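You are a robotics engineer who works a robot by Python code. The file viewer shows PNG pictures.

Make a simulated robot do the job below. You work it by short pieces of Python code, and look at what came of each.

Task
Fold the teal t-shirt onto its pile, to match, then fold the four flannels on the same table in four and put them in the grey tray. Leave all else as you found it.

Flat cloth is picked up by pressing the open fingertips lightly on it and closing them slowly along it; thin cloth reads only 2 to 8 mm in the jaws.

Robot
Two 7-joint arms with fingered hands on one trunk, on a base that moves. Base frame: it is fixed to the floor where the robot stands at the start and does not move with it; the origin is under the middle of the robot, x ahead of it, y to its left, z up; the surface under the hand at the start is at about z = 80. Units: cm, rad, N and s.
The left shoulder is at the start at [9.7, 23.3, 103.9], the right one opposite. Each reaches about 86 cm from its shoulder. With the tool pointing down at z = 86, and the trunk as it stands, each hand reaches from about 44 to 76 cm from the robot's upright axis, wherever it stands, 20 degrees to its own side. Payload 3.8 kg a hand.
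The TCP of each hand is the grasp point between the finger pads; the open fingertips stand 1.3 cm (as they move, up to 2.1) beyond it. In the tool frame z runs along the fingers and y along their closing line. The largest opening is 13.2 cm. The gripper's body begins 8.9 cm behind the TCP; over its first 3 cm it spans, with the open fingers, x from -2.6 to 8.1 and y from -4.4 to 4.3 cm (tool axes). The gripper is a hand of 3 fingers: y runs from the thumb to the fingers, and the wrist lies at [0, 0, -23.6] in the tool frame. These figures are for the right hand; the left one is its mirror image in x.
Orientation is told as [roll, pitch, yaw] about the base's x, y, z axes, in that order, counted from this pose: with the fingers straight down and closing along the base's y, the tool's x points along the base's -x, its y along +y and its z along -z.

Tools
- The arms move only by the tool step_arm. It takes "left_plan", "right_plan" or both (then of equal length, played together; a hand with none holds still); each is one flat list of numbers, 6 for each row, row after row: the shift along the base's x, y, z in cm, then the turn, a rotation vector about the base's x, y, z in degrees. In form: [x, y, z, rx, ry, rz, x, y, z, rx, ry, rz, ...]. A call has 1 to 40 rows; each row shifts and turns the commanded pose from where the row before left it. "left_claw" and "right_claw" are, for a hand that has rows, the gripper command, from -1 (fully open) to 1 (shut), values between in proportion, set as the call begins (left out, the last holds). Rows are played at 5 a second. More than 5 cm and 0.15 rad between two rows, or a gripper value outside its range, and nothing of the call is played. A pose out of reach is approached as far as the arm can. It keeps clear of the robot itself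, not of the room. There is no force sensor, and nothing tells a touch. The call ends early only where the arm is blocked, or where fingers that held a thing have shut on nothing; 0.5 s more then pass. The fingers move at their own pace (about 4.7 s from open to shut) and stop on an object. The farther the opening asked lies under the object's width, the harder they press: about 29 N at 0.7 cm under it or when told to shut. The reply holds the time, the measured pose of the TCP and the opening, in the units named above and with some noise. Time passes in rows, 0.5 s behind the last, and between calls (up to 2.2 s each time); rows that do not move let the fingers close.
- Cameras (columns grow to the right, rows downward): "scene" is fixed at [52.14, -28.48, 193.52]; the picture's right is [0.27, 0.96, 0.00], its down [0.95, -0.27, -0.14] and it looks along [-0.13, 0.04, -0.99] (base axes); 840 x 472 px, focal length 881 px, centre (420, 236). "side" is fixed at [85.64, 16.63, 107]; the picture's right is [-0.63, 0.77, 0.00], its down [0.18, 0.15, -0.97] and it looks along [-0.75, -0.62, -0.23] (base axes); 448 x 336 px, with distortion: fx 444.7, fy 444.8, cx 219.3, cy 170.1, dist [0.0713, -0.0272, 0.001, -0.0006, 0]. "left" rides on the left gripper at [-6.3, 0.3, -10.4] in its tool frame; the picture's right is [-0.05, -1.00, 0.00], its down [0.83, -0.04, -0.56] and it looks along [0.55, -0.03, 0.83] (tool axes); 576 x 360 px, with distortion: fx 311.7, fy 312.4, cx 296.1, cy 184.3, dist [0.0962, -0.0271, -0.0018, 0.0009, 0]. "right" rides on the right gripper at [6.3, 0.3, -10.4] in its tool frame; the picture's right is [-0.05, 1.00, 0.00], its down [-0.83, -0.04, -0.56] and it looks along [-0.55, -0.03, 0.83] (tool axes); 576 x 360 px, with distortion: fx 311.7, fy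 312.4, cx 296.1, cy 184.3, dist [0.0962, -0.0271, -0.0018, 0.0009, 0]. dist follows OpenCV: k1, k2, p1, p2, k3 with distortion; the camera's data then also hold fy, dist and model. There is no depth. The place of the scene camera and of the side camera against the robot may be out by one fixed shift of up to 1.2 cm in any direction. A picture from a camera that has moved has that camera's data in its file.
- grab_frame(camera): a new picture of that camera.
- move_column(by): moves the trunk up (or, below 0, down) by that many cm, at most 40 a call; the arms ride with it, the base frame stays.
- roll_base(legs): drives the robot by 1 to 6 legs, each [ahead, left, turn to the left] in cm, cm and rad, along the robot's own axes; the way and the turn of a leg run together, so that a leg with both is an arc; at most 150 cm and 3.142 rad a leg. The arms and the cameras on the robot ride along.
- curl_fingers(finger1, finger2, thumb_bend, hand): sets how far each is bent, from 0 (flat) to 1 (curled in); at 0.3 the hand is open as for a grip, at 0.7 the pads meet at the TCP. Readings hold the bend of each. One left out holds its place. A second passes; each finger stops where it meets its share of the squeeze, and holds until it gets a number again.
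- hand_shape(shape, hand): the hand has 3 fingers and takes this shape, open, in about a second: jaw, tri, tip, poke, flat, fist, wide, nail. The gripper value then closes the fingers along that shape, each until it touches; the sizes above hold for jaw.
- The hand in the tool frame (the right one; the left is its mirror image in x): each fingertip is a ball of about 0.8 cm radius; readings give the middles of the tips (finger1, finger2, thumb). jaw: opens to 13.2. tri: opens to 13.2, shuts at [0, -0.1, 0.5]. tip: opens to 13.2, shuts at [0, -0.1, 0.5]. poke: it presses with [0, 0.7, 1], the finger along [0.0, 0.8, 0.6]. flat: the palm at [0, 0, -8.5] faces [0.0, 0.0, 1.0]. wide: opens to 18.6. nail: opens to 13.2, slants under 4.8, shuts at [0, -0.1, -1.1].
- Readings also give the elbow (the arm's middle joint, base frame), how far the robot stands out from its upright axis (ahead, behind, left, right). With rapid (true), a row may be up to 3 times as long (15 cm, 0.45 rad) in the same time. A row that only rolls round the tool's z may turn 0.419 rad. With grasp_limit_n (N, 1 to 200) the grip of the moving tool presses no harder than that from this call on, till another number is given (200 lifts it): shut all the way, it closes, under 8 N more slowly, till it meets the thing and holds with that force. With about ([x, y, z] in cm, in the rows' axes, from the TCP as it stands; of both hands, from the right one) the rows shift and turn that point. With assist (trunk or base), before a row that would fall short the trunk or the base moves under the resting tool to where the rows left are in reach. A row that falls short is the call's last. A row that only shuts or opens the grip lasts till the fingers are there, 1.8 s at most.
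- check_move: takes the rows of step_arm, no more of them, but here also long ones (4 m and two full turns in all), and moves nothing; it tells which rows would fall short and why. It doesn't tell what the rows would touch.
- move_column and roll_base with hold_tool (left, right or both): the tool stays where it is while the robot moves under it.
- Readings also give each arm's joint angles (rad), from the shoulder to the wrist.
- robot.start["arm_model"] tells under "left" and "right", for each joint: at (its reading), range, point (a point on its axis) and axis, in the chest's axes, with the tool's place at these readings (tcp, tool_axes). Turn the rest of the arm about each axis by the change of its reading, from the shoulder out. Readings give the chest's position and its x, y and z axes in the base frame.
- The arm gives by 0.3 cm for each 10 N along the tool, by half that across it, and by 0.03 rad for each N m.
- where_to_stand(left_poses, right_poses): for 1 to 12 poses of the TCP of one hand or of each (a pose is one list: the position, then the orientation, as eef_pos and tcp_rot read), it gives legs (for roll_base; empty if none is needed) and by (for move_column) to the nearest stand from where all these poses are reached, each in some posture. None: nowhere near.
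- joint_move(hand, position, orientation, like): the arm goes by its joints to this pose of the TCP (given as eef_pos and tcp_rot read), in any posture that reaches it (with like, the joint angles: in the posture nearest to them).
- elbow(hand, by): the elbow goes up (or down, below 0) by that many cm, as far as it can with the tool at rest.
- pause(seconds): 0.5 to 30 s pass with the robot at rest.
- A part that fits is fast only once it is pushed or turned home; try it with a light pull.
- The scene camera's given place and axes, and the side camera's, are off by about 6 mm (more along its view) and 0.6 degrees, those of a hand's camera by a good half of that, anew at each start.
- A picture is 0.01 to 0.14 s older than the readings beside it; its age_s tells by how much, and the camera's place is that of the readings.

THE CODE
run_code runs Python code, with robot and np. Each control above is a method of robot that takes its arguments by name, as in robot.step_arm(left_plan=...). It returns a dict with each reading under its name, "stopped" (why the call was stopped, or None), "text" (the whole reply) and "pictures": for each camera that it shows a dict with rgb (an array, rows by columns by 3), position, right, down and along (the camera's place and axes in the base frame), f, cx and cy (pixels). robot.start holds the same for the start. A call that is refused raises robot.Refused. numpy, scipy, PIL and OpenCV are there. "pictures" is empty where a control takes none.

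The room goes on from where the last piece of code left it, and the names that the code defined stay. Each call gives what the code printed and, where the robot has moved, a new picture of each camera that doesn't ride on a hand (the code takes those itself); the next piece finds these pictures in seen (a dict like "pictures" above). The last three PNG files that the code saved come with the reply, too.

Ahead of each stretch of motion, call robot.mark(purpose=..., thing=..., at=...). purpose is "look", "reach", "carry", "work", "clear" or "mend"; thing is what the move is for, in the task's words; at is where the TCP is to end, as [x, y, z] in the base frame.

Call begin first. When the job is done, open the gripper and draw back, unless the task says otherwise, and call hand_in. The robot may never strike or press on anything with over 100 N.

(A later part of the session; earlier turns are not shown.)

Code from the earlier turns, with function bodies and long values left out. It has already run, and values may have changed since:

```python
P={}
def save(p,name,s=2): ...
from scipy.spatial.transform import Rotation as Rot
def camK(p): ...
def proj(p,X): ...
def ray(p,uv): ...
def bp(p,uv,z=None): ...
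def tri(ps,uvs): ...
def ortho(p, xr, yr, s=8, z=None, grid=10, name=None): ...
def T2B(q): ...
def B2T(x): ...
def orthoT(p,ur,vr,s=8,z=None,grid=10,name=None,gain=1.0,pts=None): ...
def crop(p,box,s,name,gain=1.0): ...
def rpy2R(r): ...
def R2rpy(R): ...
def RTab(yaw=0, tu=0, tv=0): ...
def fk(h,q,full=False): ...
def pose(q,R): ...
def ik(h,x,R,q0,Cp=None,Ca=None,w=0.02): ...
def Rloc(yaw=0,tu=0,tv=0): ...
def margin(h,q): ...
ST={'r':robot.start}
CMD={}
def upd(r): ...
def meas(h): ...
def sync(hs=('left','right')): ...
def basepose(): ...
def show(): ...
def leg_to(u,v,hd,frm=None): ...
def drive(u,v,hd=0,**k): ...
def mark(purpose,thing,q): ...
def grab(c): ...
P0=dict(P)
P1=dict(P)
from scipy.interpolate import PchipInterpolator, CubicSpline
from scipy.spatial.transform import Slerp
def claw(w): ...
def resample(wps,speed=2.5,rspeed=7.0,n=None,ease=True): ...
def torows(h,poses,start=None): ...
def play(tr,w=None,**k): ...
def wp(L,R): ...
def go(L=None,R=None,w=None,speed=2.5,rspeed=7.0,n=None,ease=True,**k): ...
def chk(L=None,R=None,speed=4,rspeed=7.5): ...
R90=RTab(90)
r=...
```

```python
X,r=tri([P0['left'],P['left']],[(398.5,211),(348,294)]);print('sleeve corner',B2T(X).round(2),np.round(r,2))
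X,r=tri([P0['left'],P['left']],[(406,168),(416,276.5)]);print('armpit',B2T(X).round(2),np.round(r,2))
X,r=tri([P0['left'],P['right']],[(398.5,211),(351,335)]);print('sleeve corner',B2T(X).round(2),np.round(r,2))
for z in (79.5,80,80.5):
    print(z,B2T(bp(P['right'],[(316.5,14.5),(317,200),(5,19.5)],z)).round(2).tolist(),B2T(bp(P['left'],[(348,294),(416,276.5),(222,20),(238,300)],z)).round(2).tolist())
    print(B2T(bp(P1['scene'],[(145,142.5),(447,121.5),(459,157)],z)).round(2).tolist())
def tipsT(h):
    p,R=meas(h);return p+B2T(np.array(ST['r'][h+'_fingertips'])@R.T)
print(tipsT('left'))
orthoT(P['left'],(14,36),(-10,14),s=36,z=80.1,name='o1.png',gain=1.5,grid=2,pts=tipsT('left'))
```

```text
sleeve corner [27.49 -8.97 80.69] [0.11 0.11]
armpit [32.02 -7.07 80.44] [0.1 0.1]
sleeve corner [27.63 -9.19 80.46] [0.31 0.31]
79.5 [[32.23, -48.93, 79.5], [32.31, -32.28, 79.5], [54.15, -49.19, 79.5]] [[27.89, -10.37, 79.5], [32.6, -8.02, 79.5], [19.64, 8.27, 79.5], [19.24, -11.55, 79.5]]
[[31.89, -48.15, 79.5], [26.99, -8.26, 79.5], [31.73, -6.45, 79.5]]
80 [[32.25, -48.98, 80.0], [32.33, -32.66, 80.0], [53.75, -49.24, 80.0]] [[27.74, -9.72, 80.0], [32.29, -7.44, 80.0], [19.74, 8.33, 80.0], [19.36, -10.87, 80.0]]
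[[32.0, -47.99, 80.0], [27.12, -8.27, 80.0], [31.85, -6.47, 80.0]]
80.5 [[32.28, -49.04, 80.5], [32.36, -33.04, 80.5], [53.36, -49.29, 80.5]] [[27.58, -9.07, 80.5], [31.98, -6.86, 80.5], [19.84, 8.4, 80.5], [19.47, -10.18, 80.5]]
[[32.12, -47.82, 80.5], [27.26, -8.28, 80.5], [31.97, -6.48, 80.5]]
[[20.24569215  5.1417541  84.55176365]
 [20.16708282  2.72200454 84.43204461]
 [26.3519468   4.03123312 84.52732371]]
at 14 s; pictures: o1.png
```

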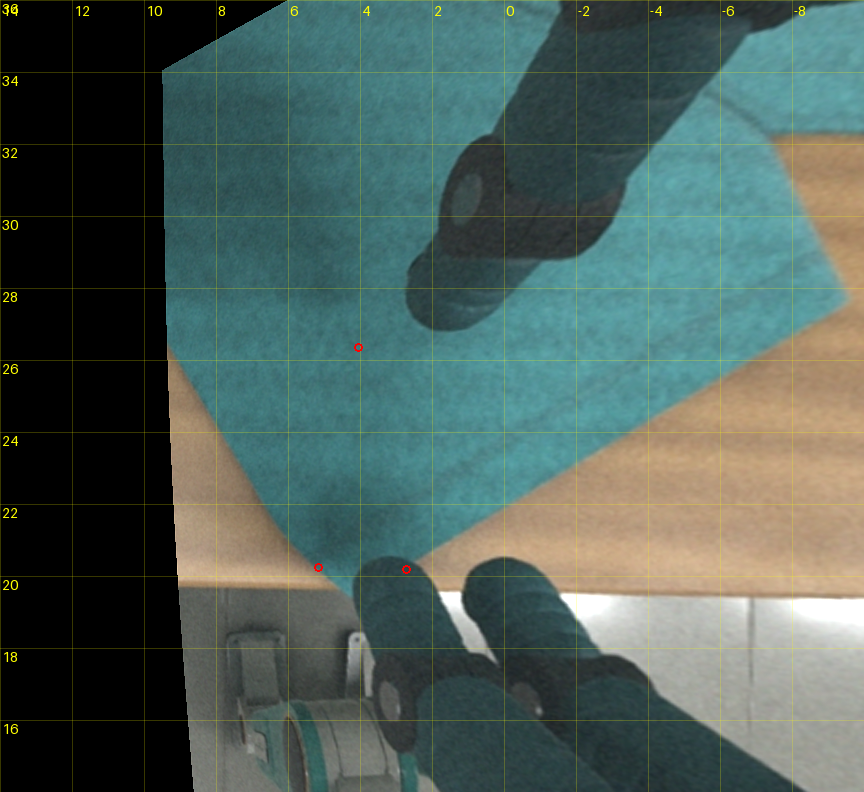

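```python
mark('reach','teal t-shirt, near sleeve and hem corner',(24.1,3.8,81.5))
r=go(L=[(24.1,3.8,84.5),(24.1,3.8,83),(24.1,3.8,81.6)],R=[(35.7,-46.2,87),(36,-46.3,83),(36,-46.3,81.6)],w=4.5,speed=1.0)
show()
def fing():
    r=ST['r']
    for h in ('left','right'): print(h,r[h+'_fingertips'],r[h+'_bend'])
fing()
def hands(g=1.4):
    a=np.hstack([grab('left')['rgb'],grab('right')['rgb']])
    save(np.clip(a*float(g),0,255).astype(np.uint8),'hands.png',1.6)
hands()
```

```text
left [24.01  3.67 81.69] cmd [24.1  3.8 81.6] z [-0.  0. -1.] y [-1.  0.  0.] w 4.5 q [ 1.99  1.58 -1.38  2.37 -1.44  1.41  1.23]
right [ 36.07 -46.37  81.55] cmd [ 36.  -46.3  81.6] z [ 0. -0. -1.] y [-1.   -0.01 -0.  ] w 4.44 q [ 2.02  1.44 -1.45  1.91 -1.42  1.43  0.92]
base [-14.5 -20.1   0.3] t 17.8 chest [-15.38, -16.14, 102.7]
left [[-1.2, 2.94, 0.46], [1.22, 3.01, 0.58], [-0.11, -3.17, 0.46]] [0.56, 0.56, 0.56]
right [[1.17, 3.05, 0.53], [-1.18, 3.01, 0.48], [-0.02, -3.18, 0.46]] [0.56, 0.56, 0.56]
at 18 s; pictures: scene, side, hands.png
```

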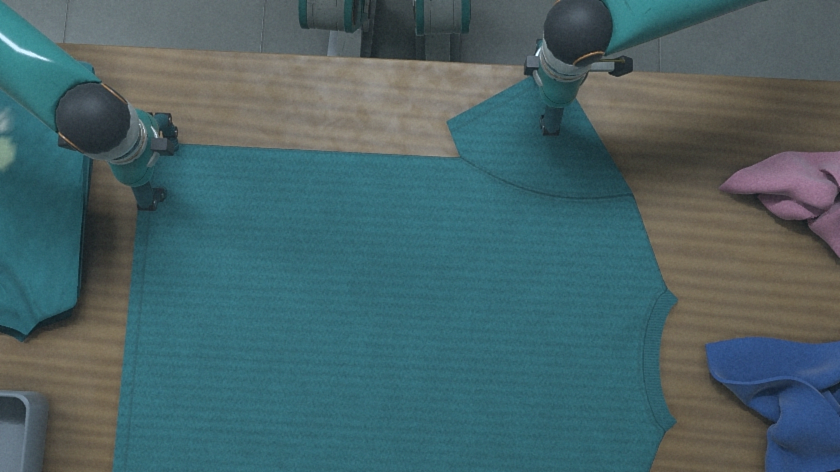

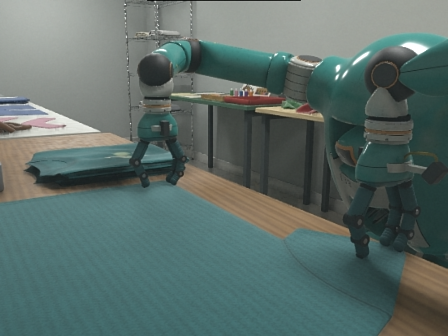

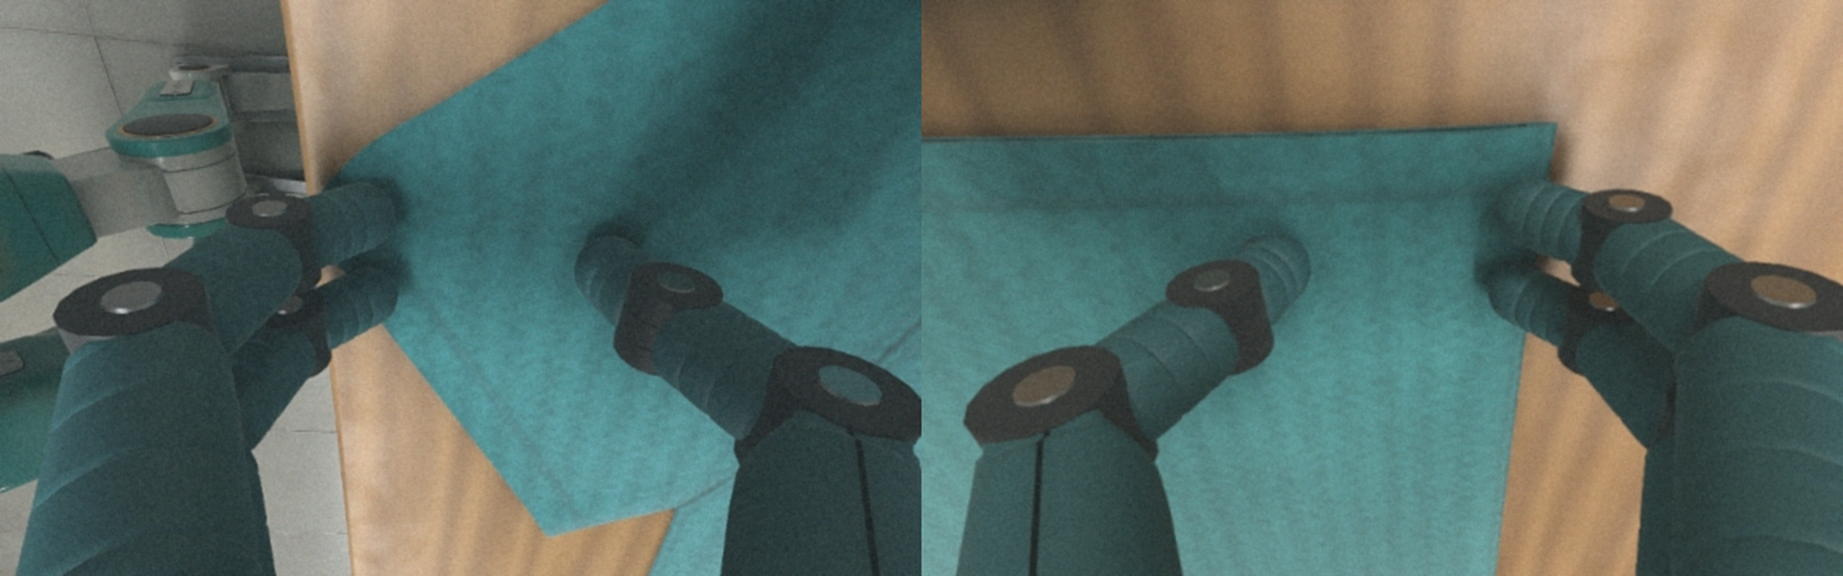

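```python
def cur(h,du=0,dv=0,dz=0): return CMD[h][0]+np.array([du,dv,dz])
r=go(L=[cur('left',dz=-.4)],R=[cur('right',dz=-.4)],n=2)
show();fing();hands()
```

```text
left [23.99  3.67 81.57] cmd [24.1  3.8 81.2] z [-0. -0. -1.] y [-1.  0.  0.] w 4.56 q [ 1.99  1.57 -1.38  2.36 -1.44  1.41  1.22]
right [ 36.06 -46.33  81.44] cmd [ 36.  -46.3  81.2] z [ 0. -0. -1.] y [-1.   -0.01 -0.  ] w 4.47 q [ 2.02  1.44 -1.45  1.91 -1.42  1.43  0.92]
base [-14.5 -20.1   0.3] t 18.7 chest [-15.43, -16.12, 102.72]
left [[-1.2, 2.94, 0.46], [1.22, 3.01, 0.58], [-0.11, -3.17, 0.46]] [0.57, 0.57, 0.56]
right [[1.17, 3.05, 0.53], [-1.18, 3.01, 0.48], [-0.02, -3.18, 0.46]] [0.57, 0.57, 0.56]
at 19 s; pictures: scene, side, hands.png
```

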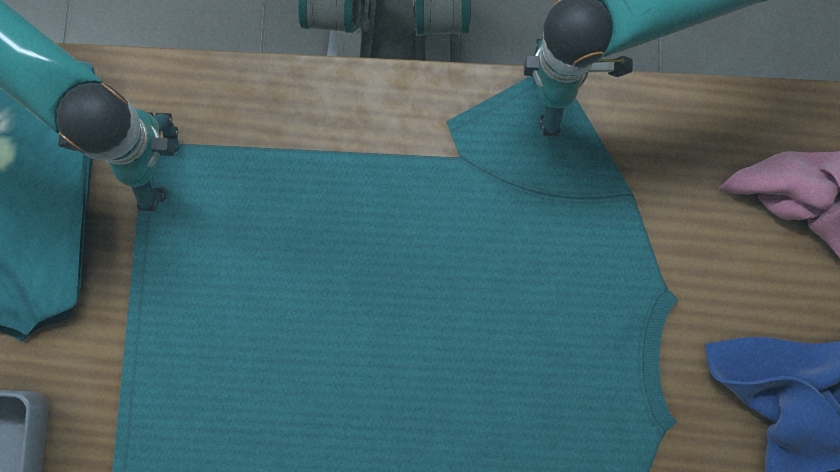

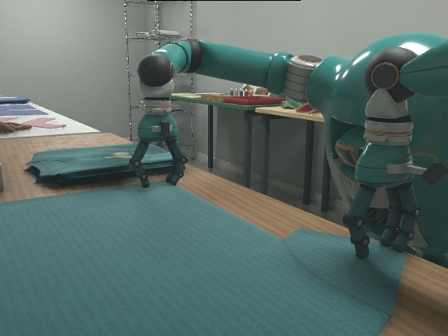

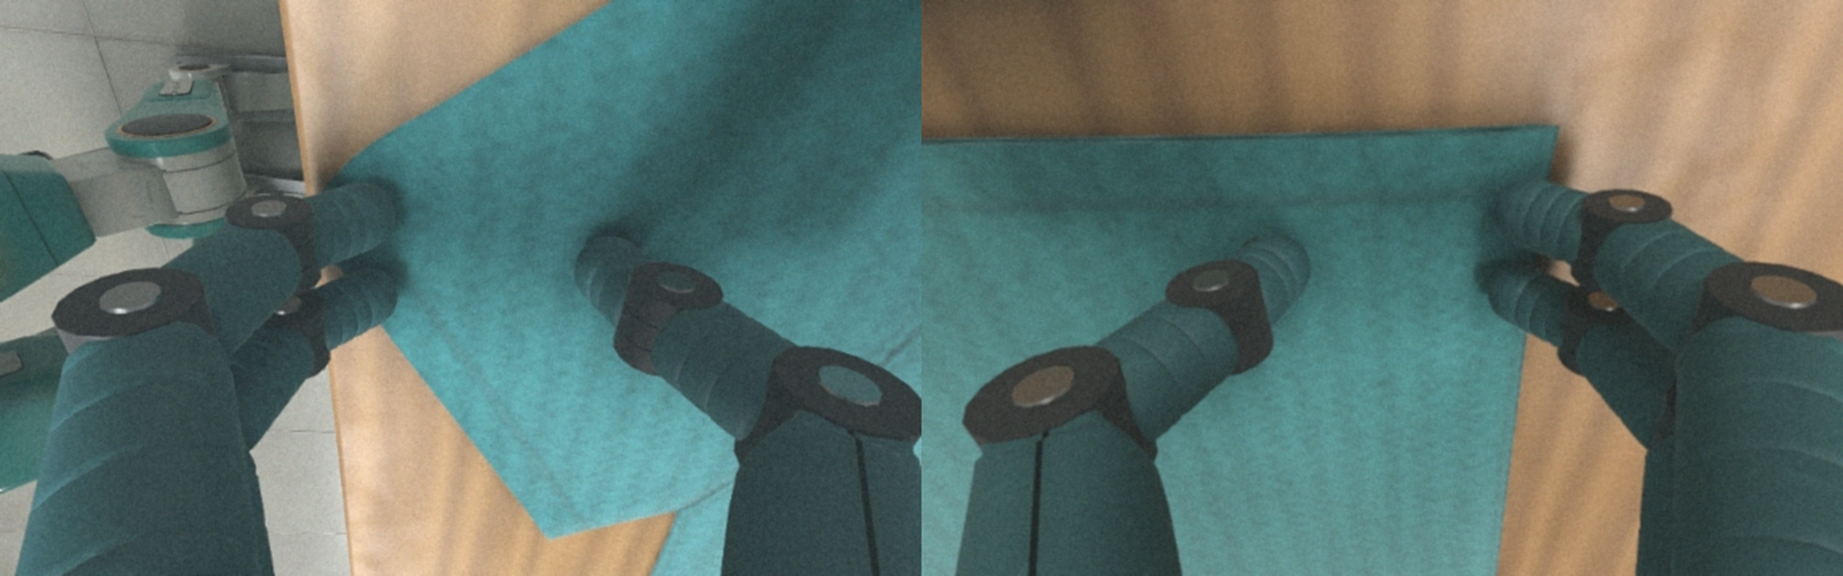

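```python
mark('reach','teal t-shirt, near sleeve and hem corner',(26.1,3.8,81.3))
r=go(L=[cur('left',du=2.0,dz=.1)],R=[cur('right',du=2.0)],n=8,ease=False,w=0)
show();fing();hands()
```

```text
left [26.04  3.7  81.57] cmd [26.1  3.8 81.3] z [ 0.  0. -1.] y [-1.  0.  0.] w 0.57 q [ 1.98  1.54 -1.38  2.29 -1.44  1.42  1.18]
right [ 38.08 -46.29  81.54] cmd [ 38.  -46.3  81.2] z [ 0.  0. -1.] y [-1.   -0.01 -0.  ] w 0.0 q [ 2.02  1.4  -1.44  1.83 -1.42  1.44  0.88]
base [-14.5 -20.1   0.3] t 20.8 chest [-15.42, -16.12, 102.71]
left [[-1.14, 1.02, 0.49], [1.23, 1.43, 0.55], [-0.08, -1.05, 0.38]] [0.69, 0.67, 0.69]
right [[1.24, 0.64, 0.63], [-1.21, 0.68, 0.6], [-0.08, -0.92, 0.45]] [0.7, 0.7, 0.7]
at 21 s; pictures: scene, side, hands.png
```

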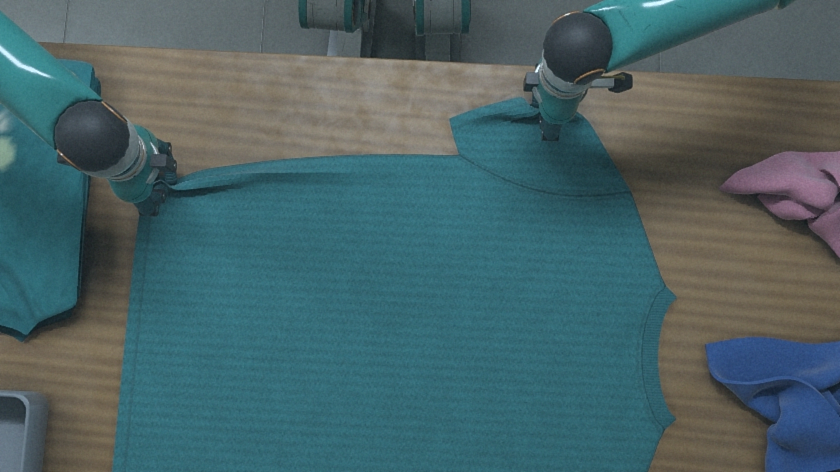

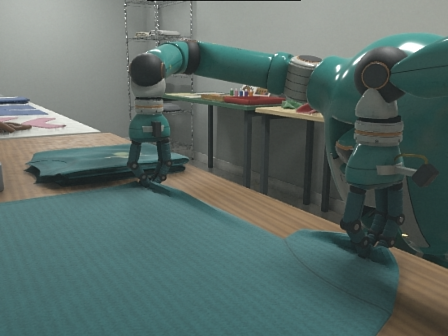

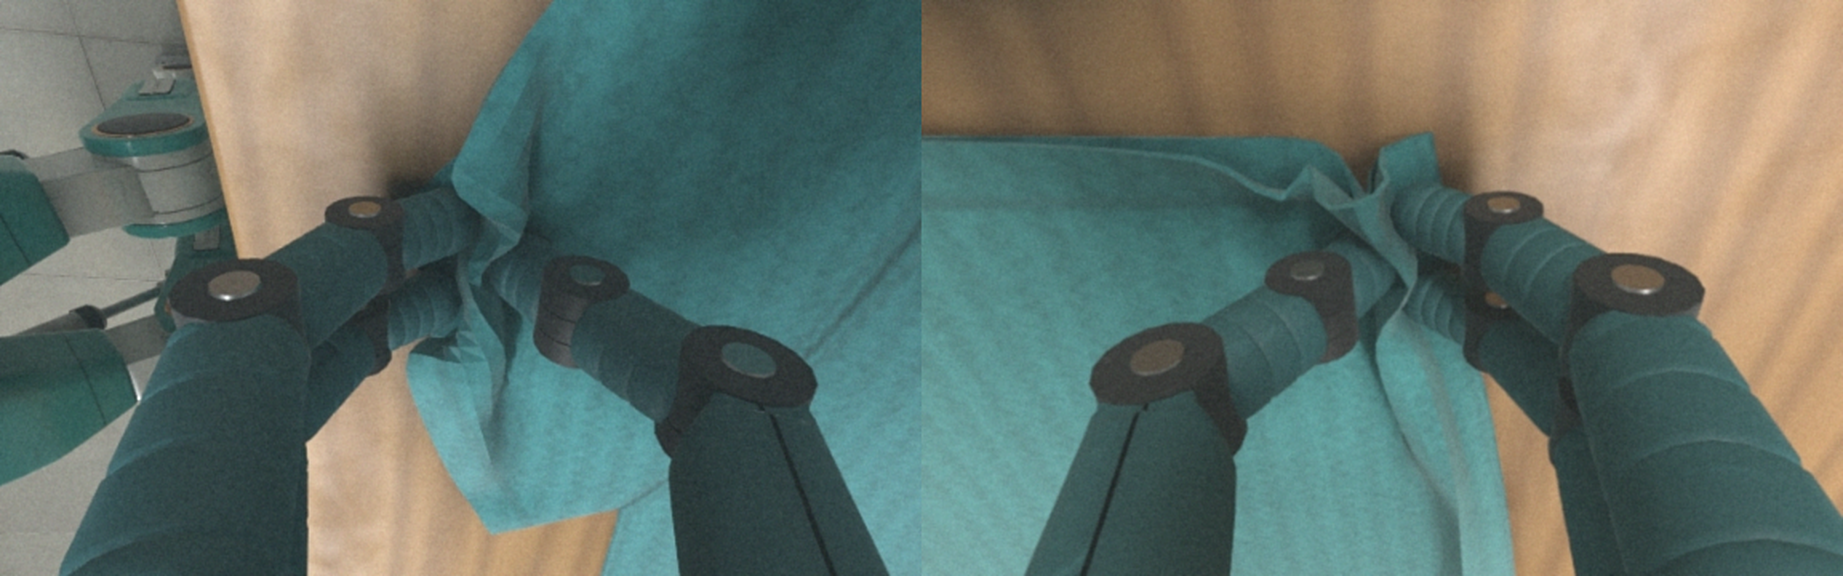

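```python
mark('work','teal t-shirt: draw it nearer',(23,3.8,87))
r=go(L=[cur('left',du=-.5,dz=3),cur('left',du=-3.5,dz=5.7)],R=[cur('right',du=-.5,dz=3),cur('right',du=-3.5,dz=5.8)],speed=1.5)
show();fing();hands()
```

```text
left [22.54  3.77 87.03] cmd [22.6  3.8 87. ] z [-0.  0. -1.] y [-1.  0.  0.] w 0.0 q [ 2.08  1.63 -1.28  2.39 -1.28  1.52  1.23]
right [ 34.56 -46.27  87.03] cmd [ 34.5 -46.3  87. ] z [ 0.  0. -1.] y [-1.   -0.01  0.  ] w 0.0 q [ 2.13  1.49 -1.42  1.95 -1.33  1.53  0.93]
base [-14.5 -20.1   0.3] t 23.4 chest [-15.37, -16.14, 102.73]
left [[-1.22, 0.42, 0.56], [1.22, 0.43, 0.55], [0.02, -0.85, 0.34]] [0.72, 0.71, 0.7]
right [[1.26, 0.47, 0.59], [-1.21, 0.39, 0.51], [0.05, -0.76, 0.44]] [0.71, 0.72, 0.7]
at 24 s; pictures: scene, side, hands.png
```

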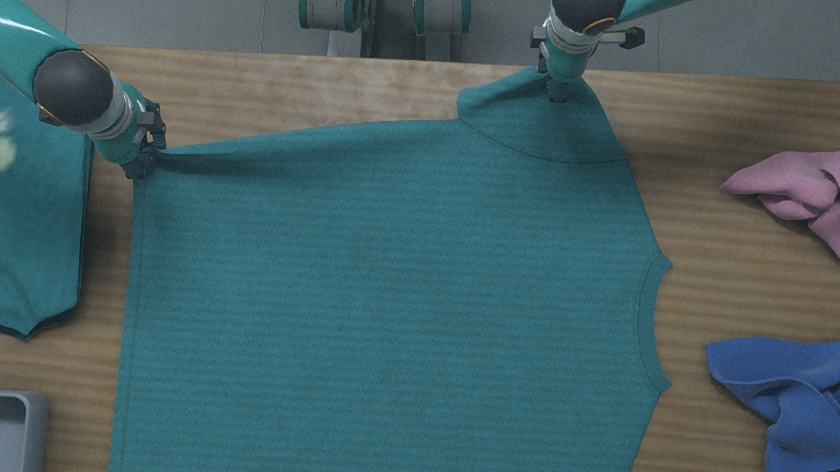

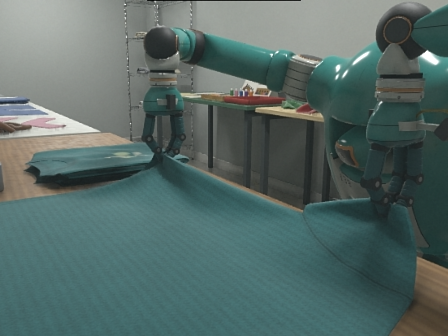

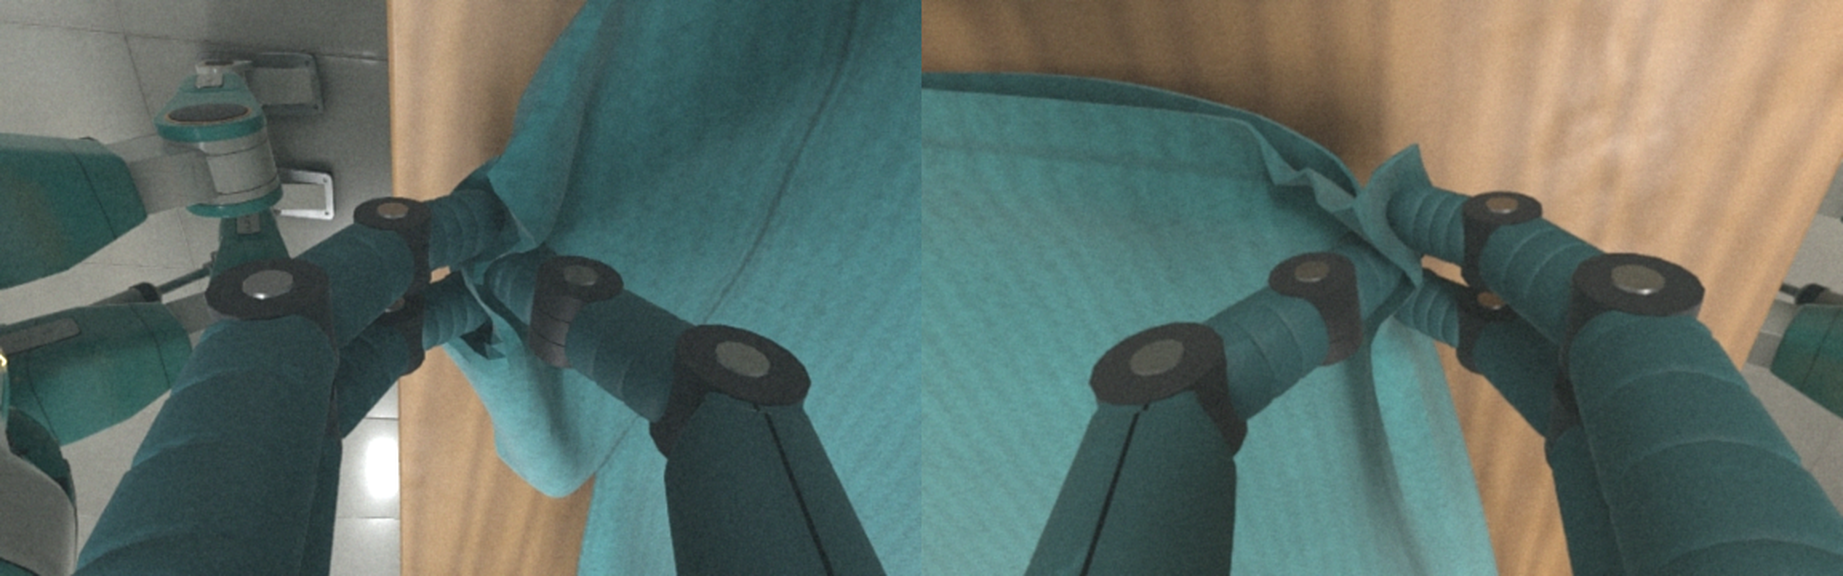

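```python
mark('work','teal t-shirt: draw it nearer',(6.3,3.8,87))
b=basepose()
r=drive(b[0]-16.3,b[1],0)
show();hands()
def oscene(ur=(5,78),vr=(-70,45),s=13,z=80.5,pts=None,name='o1.png',grid=5):
    orthoT(grab('scene'),ur,vr,s=s,z=z,name=name,gain=1.4,grid=grid,pts=pts)
oscene()
```

```text
left [ 6.55  3.61 87.02] cmd [ 6.55  3.61 87.02] z [-0.  0. -1.] y [-1.    0.01  0.  ] w 0.0 q [ 2.08  1.62 -1.28  2.39 -1.28  1.52  1.23]
right [ 18.47 -46.45  87.03] cmd [ 18.47 -46.45  87.03] z [ 0.  0. -1.] y [-1. -0.  0.] w 0.0 q [ 2.13  1.49 -1.42  1.95 -1.33  1.53  0.93]
base [-30.4 -20.6   0.3] t 25.8 chest [-30.58, -11.06, 102.74]
at 26 s; pictures: scene, side, hands.png, o1.png
```

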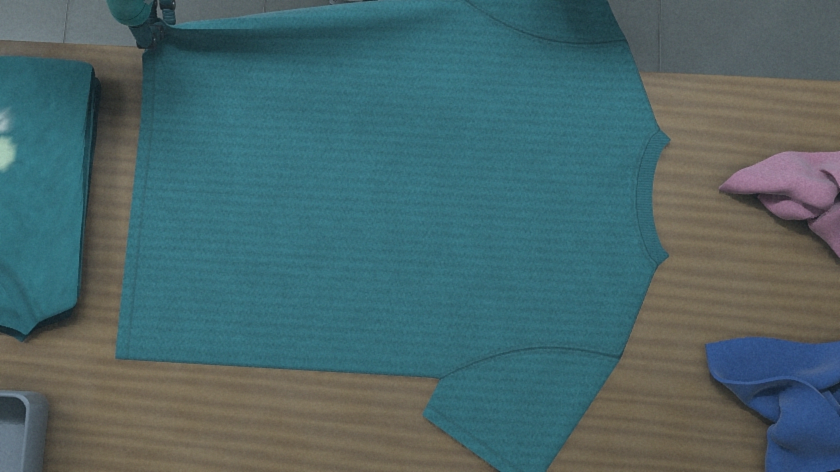

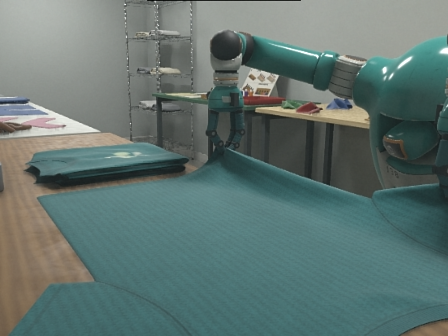

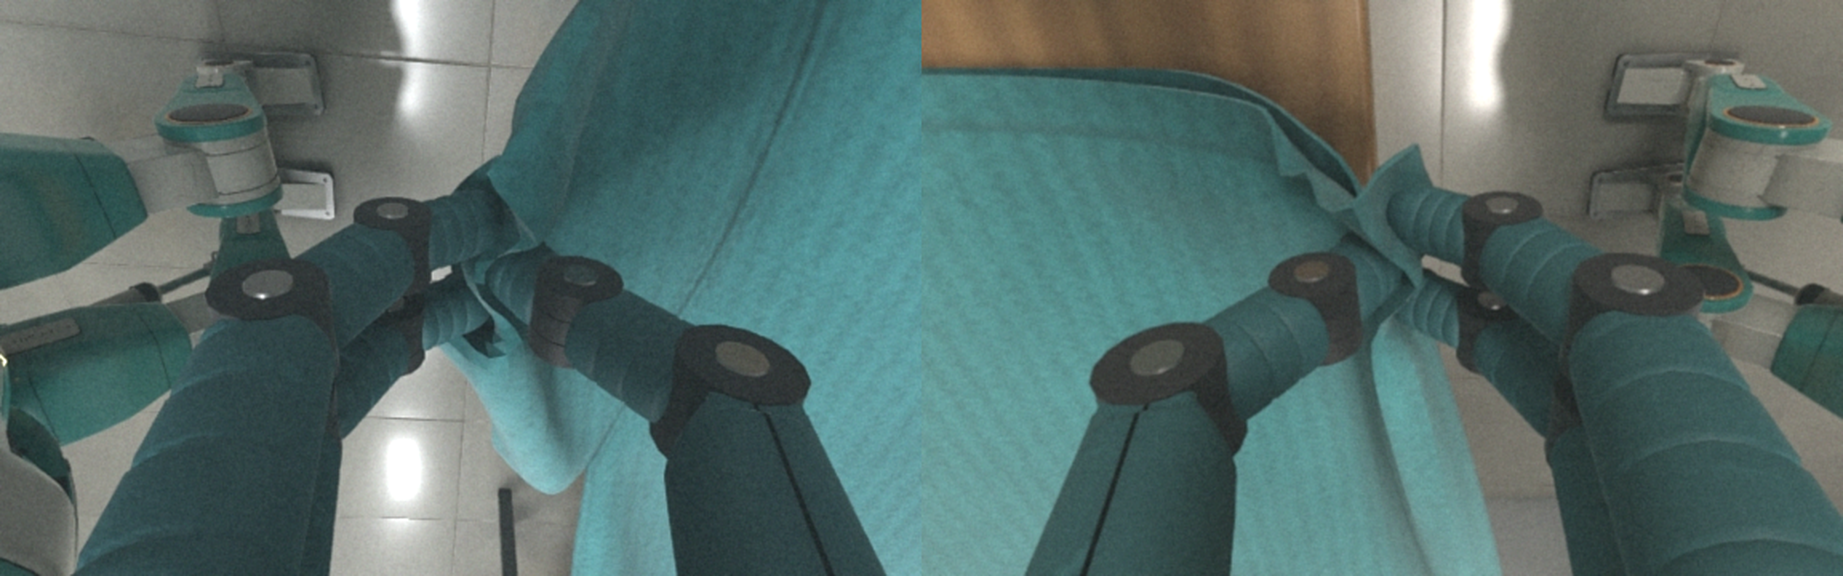

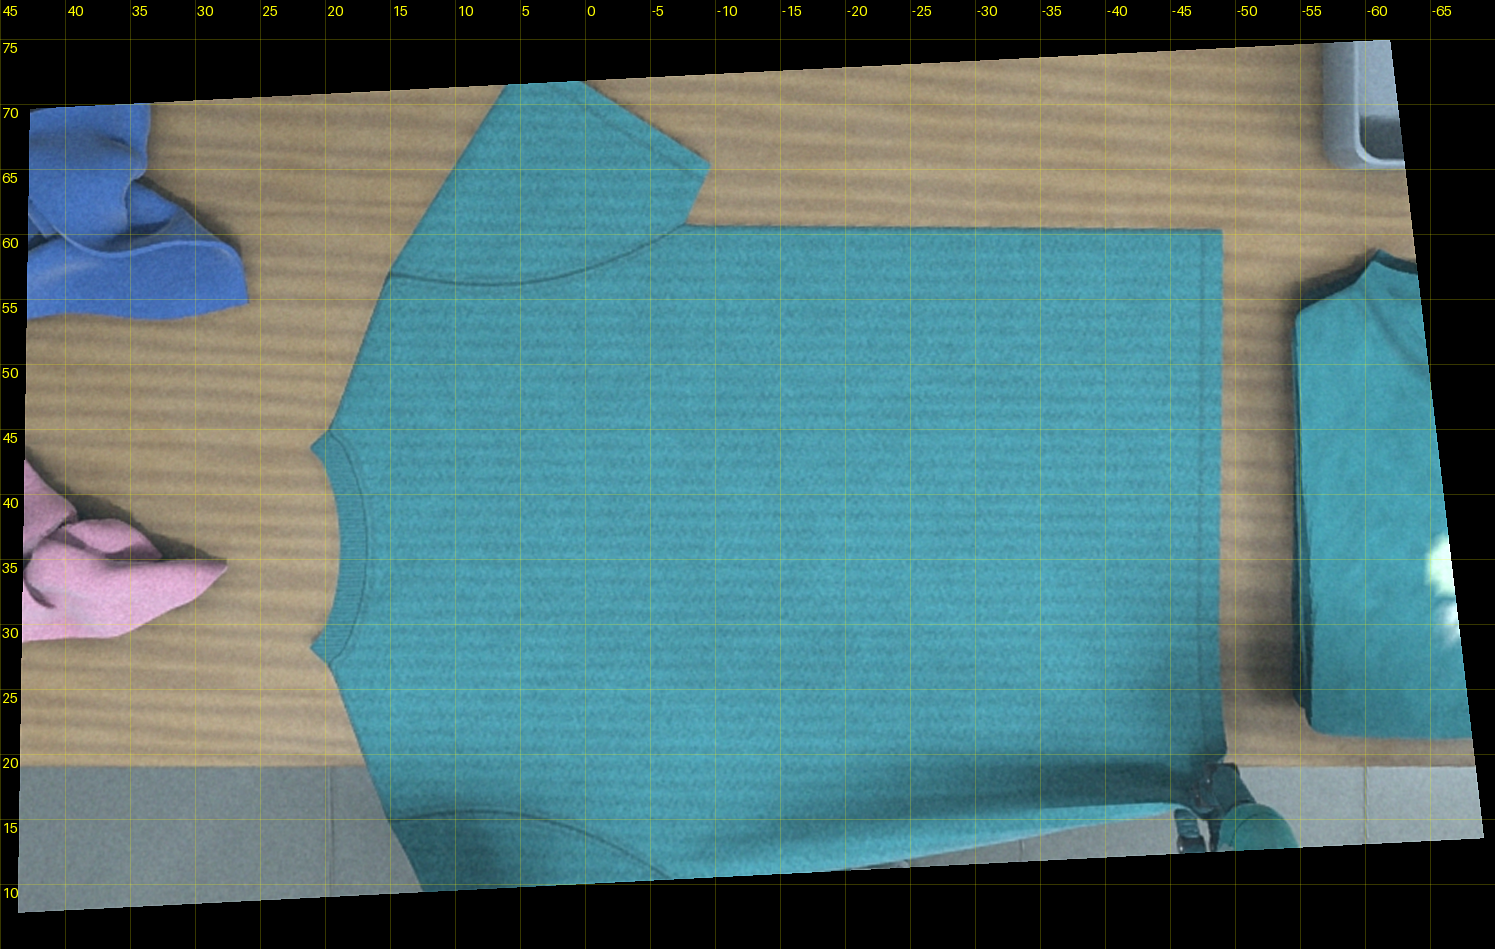

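```python
def arcpt(F,r,th,v,zs=1.0,z0=81.9,sg=1):
    # th from 0 (flap out) to 180 (laid over); sg=+1 folds toward +u
    t=np.radians(th);return np.array([F-sg*r*np.cos(t),v,z0+zs*r*np.sin(t)])
mark('work','teal t-shirt: fold near side in',(23,3,98.5))
Ls=[(arcpt(22.9,17,th,3.2),RTab(90,-t)) for th,t in ((45,8),(68,16),(92,24))]
Rs=[(np.array(p),RTab(90,-t)) for p,t in (((19.6,-46.7,87.1),8),((21,-46.9,87.1),16),((22.8,-47,87),24))]
chk(L=Ls,R=Rs)
r=go(L=Ls,R=Rs,speed=2.0)
b=basepose()
r=drive(b[0]+19,b[1],0,hold_tool='both')
show();hands()
```

```text
every row is in reach
left fingertips at the last pose, as now bent (base frame): [[23.2, -3.2, 98.6], [22.3, -5.5, 98.7], [23.8, -4.7, 98.2]]
right fingertips at the last pose, as now bent (base frame): [[5.4, -52.8, 86.6], [6.3, -50.6, 86.7], [7.0, -52.1, 86.3]]
left [22.99  3.12 98.85] cmd [22.99  3.12 98.85] z [-0.41  0.   -0.91] y [-0.91  0.    0.41] w 0.0 q [ 2.61  1.49 -1.69  1.99 -0.73  1.83  1.05]
right [ 22.2  -47.2   87.03] cmd [ 22.2  -47.2   87.03] z [-0.4   0.   -0.92] y [-0.92  0.01  0.4 ] w 0.0 q [ 2.08  1.6  -1.42  2.15 -1.    1.69  1.02]
base [-12.3 -20.6  -0.1] t 34.5 chest [-13.14, -17.04, 102.8]
at 35 s; pictures: scene, side, hands.png
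```

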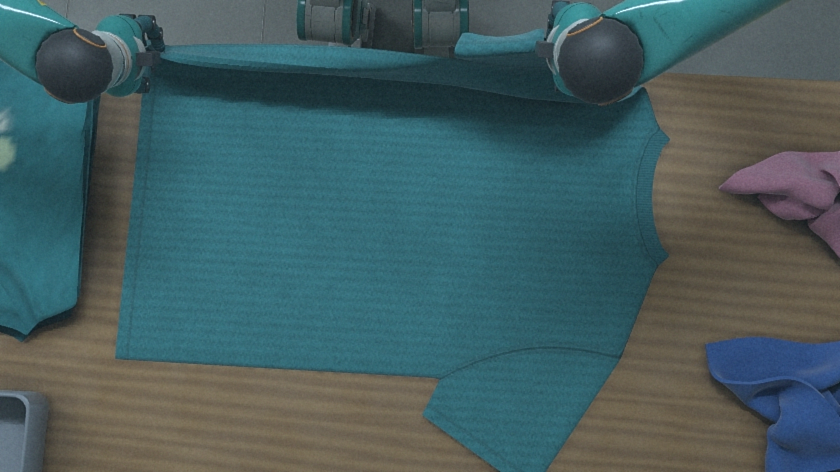

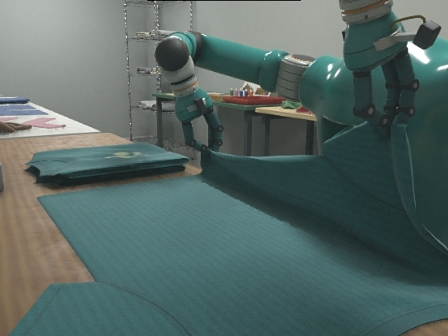

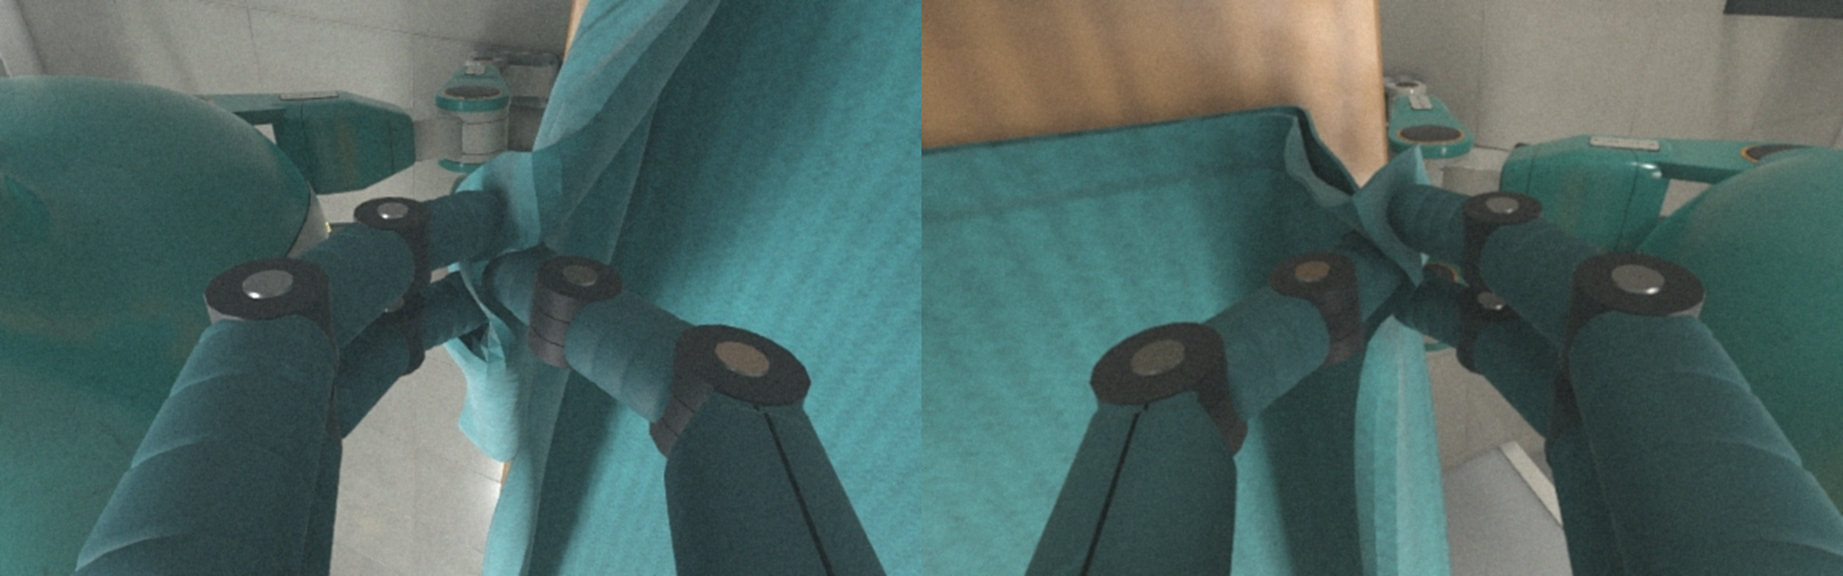

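```python
Ls=[(np.array(p),RTab(90,-t)) for p,t in (((29.5,3,96.5),32),((35.5,2.8,91),40),((39.3,2.7,84.3),45))]
Rs=[(np.array(p),RTab(90,-t)) for p,t in (((24.5,-47.2,86.5),34),((26.5,-47.3,85.3),44),((27.8,-47.3,83.8),52))]
c=chk(L=Ls,R=Rs)
if c['text'].startswith('every row'):
    mark('work','teal t-shirt: fold near side in',(39.3,2.7,84.3))
    r=go(L=Ls,R=Rs,speed=1.8)
    show();hands();oscene()
```

```text
every row is in reach
left fingertips at the last pose, as now bent (base frame): [[37.9, -8.7, 84.2], [37.0, -10.9, 84.3], [38.4, -10.1, 83.4]]
right fingertips at the last pose, as now bent (base frame): [[10.0, -54.6, 83.8], [10.9, -52.4, 83.8], [11.3, -53.8, 82.9]]
left [39.3   2.67 84.3 ] cmd [39.3  2.7 84.3] z [-0.71 -0.   -0.71] y [-0.71  0.    0.71] w 0.0 q [ 2.18  0.86 -1.88  0.91 -0.78  2.01  0.46]
right [ 27.75 -47.33  83.78] cmd [ 27.8 -47.3  83.8] z [-0.79 -0.   -0.62] y [-0.62  0.    0.79] w 0.0 q [ 2.05  1.22 -1.69  1.52 -0.8   1.95  0.73]
base [-12.3 -20.6  -0.1] t 38.5 chest [-13.14, -17.05, 102.8]
at 40 s; pictures: scene, side, hands.png, o1.png
```

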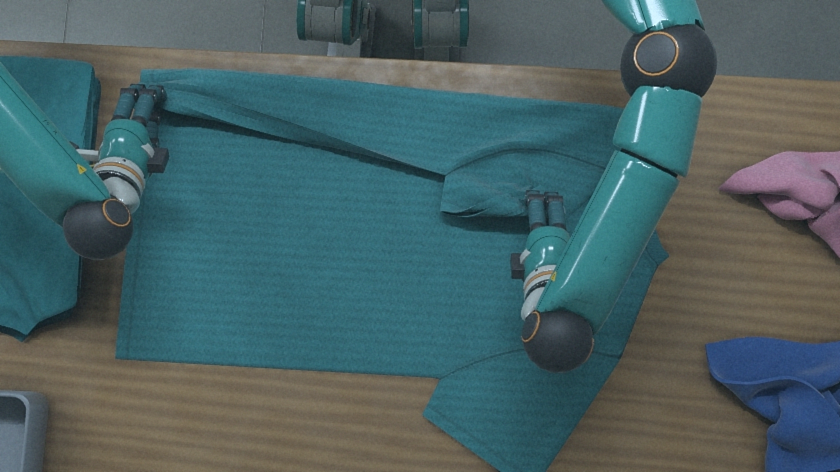

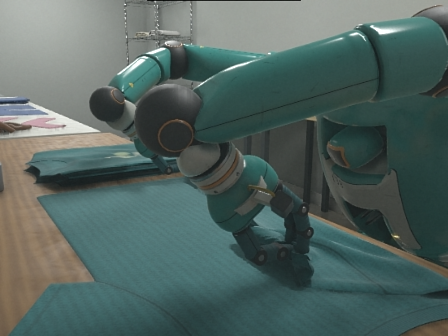

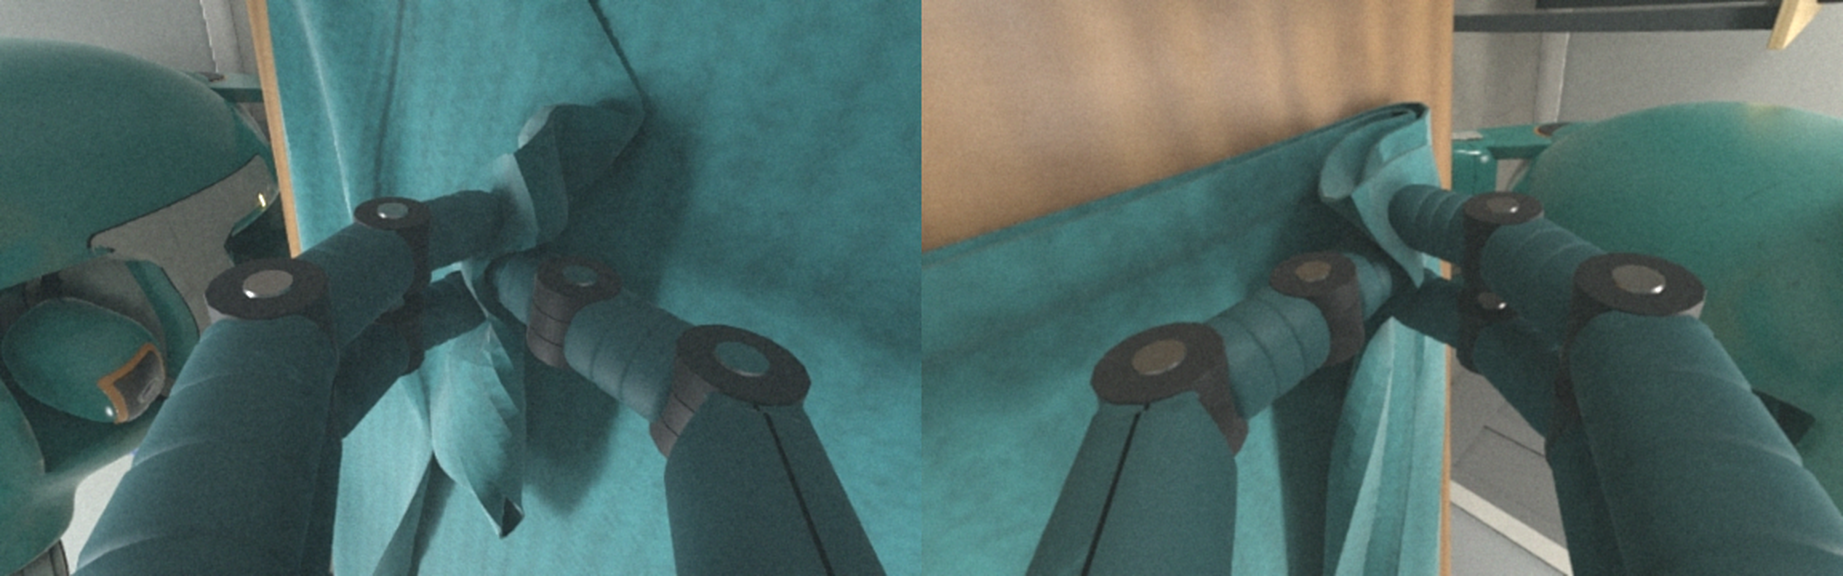

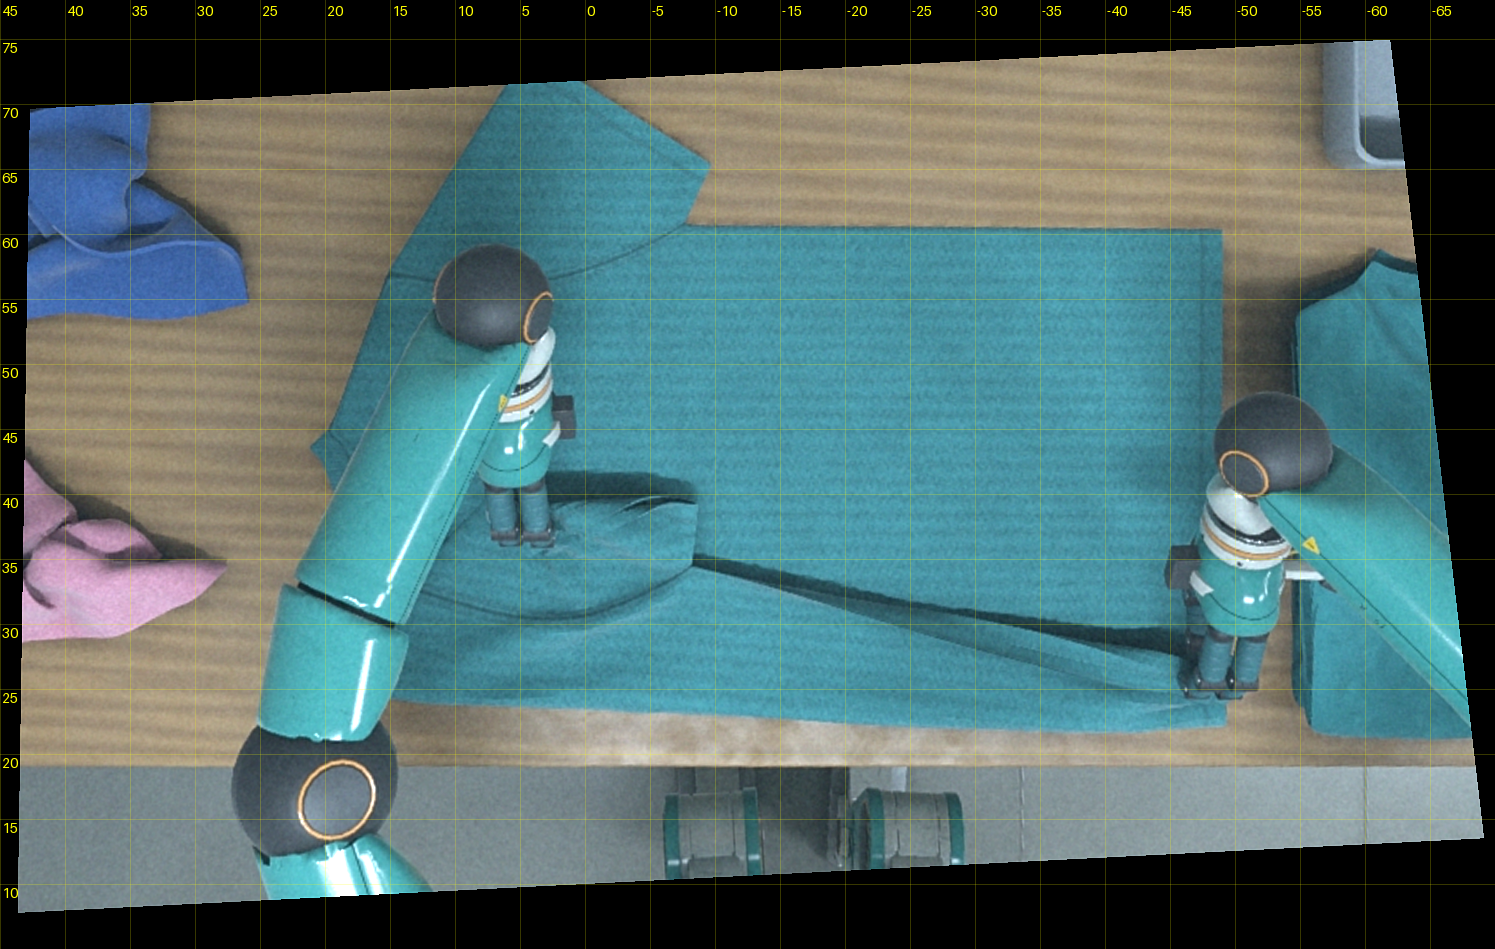

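```python
mark('clear','teal t-shirt',(41,2.7,84.5))
r=go(L=[(cur('left',du=1.2,dz=.2),RTab(90,-35))],R=[(cur('right',du=1.2,dz=.2),RTab(90,-42))],n=6,w=3.0)
show();hands()
```

```text
left [40.51  2.68 84.6 ] cmd [40.5  2.7 84.5] z [-0.57  0.   -0.82] y [-0.82 -0.    0.57] w 3.09 q [ 2.24  0.94 -1.87  1.07 -0.84  1.86  0.51]
right [ 28.95 -47.32  84.03] cmd [ 29.  -47.3  84. ] z [-0.67  0.   -0.74] y [-0.74  0.    0.67] w 3.21 q [ 2.09  1.28 -1.66  1.61 -0.89  1.85  0.76]
base [-12.3 -20.6  -0.1] t 41.4 chest [-13.14, -17.04, 102.8]
at 42 s; pictures: scene, side, hands.png
```

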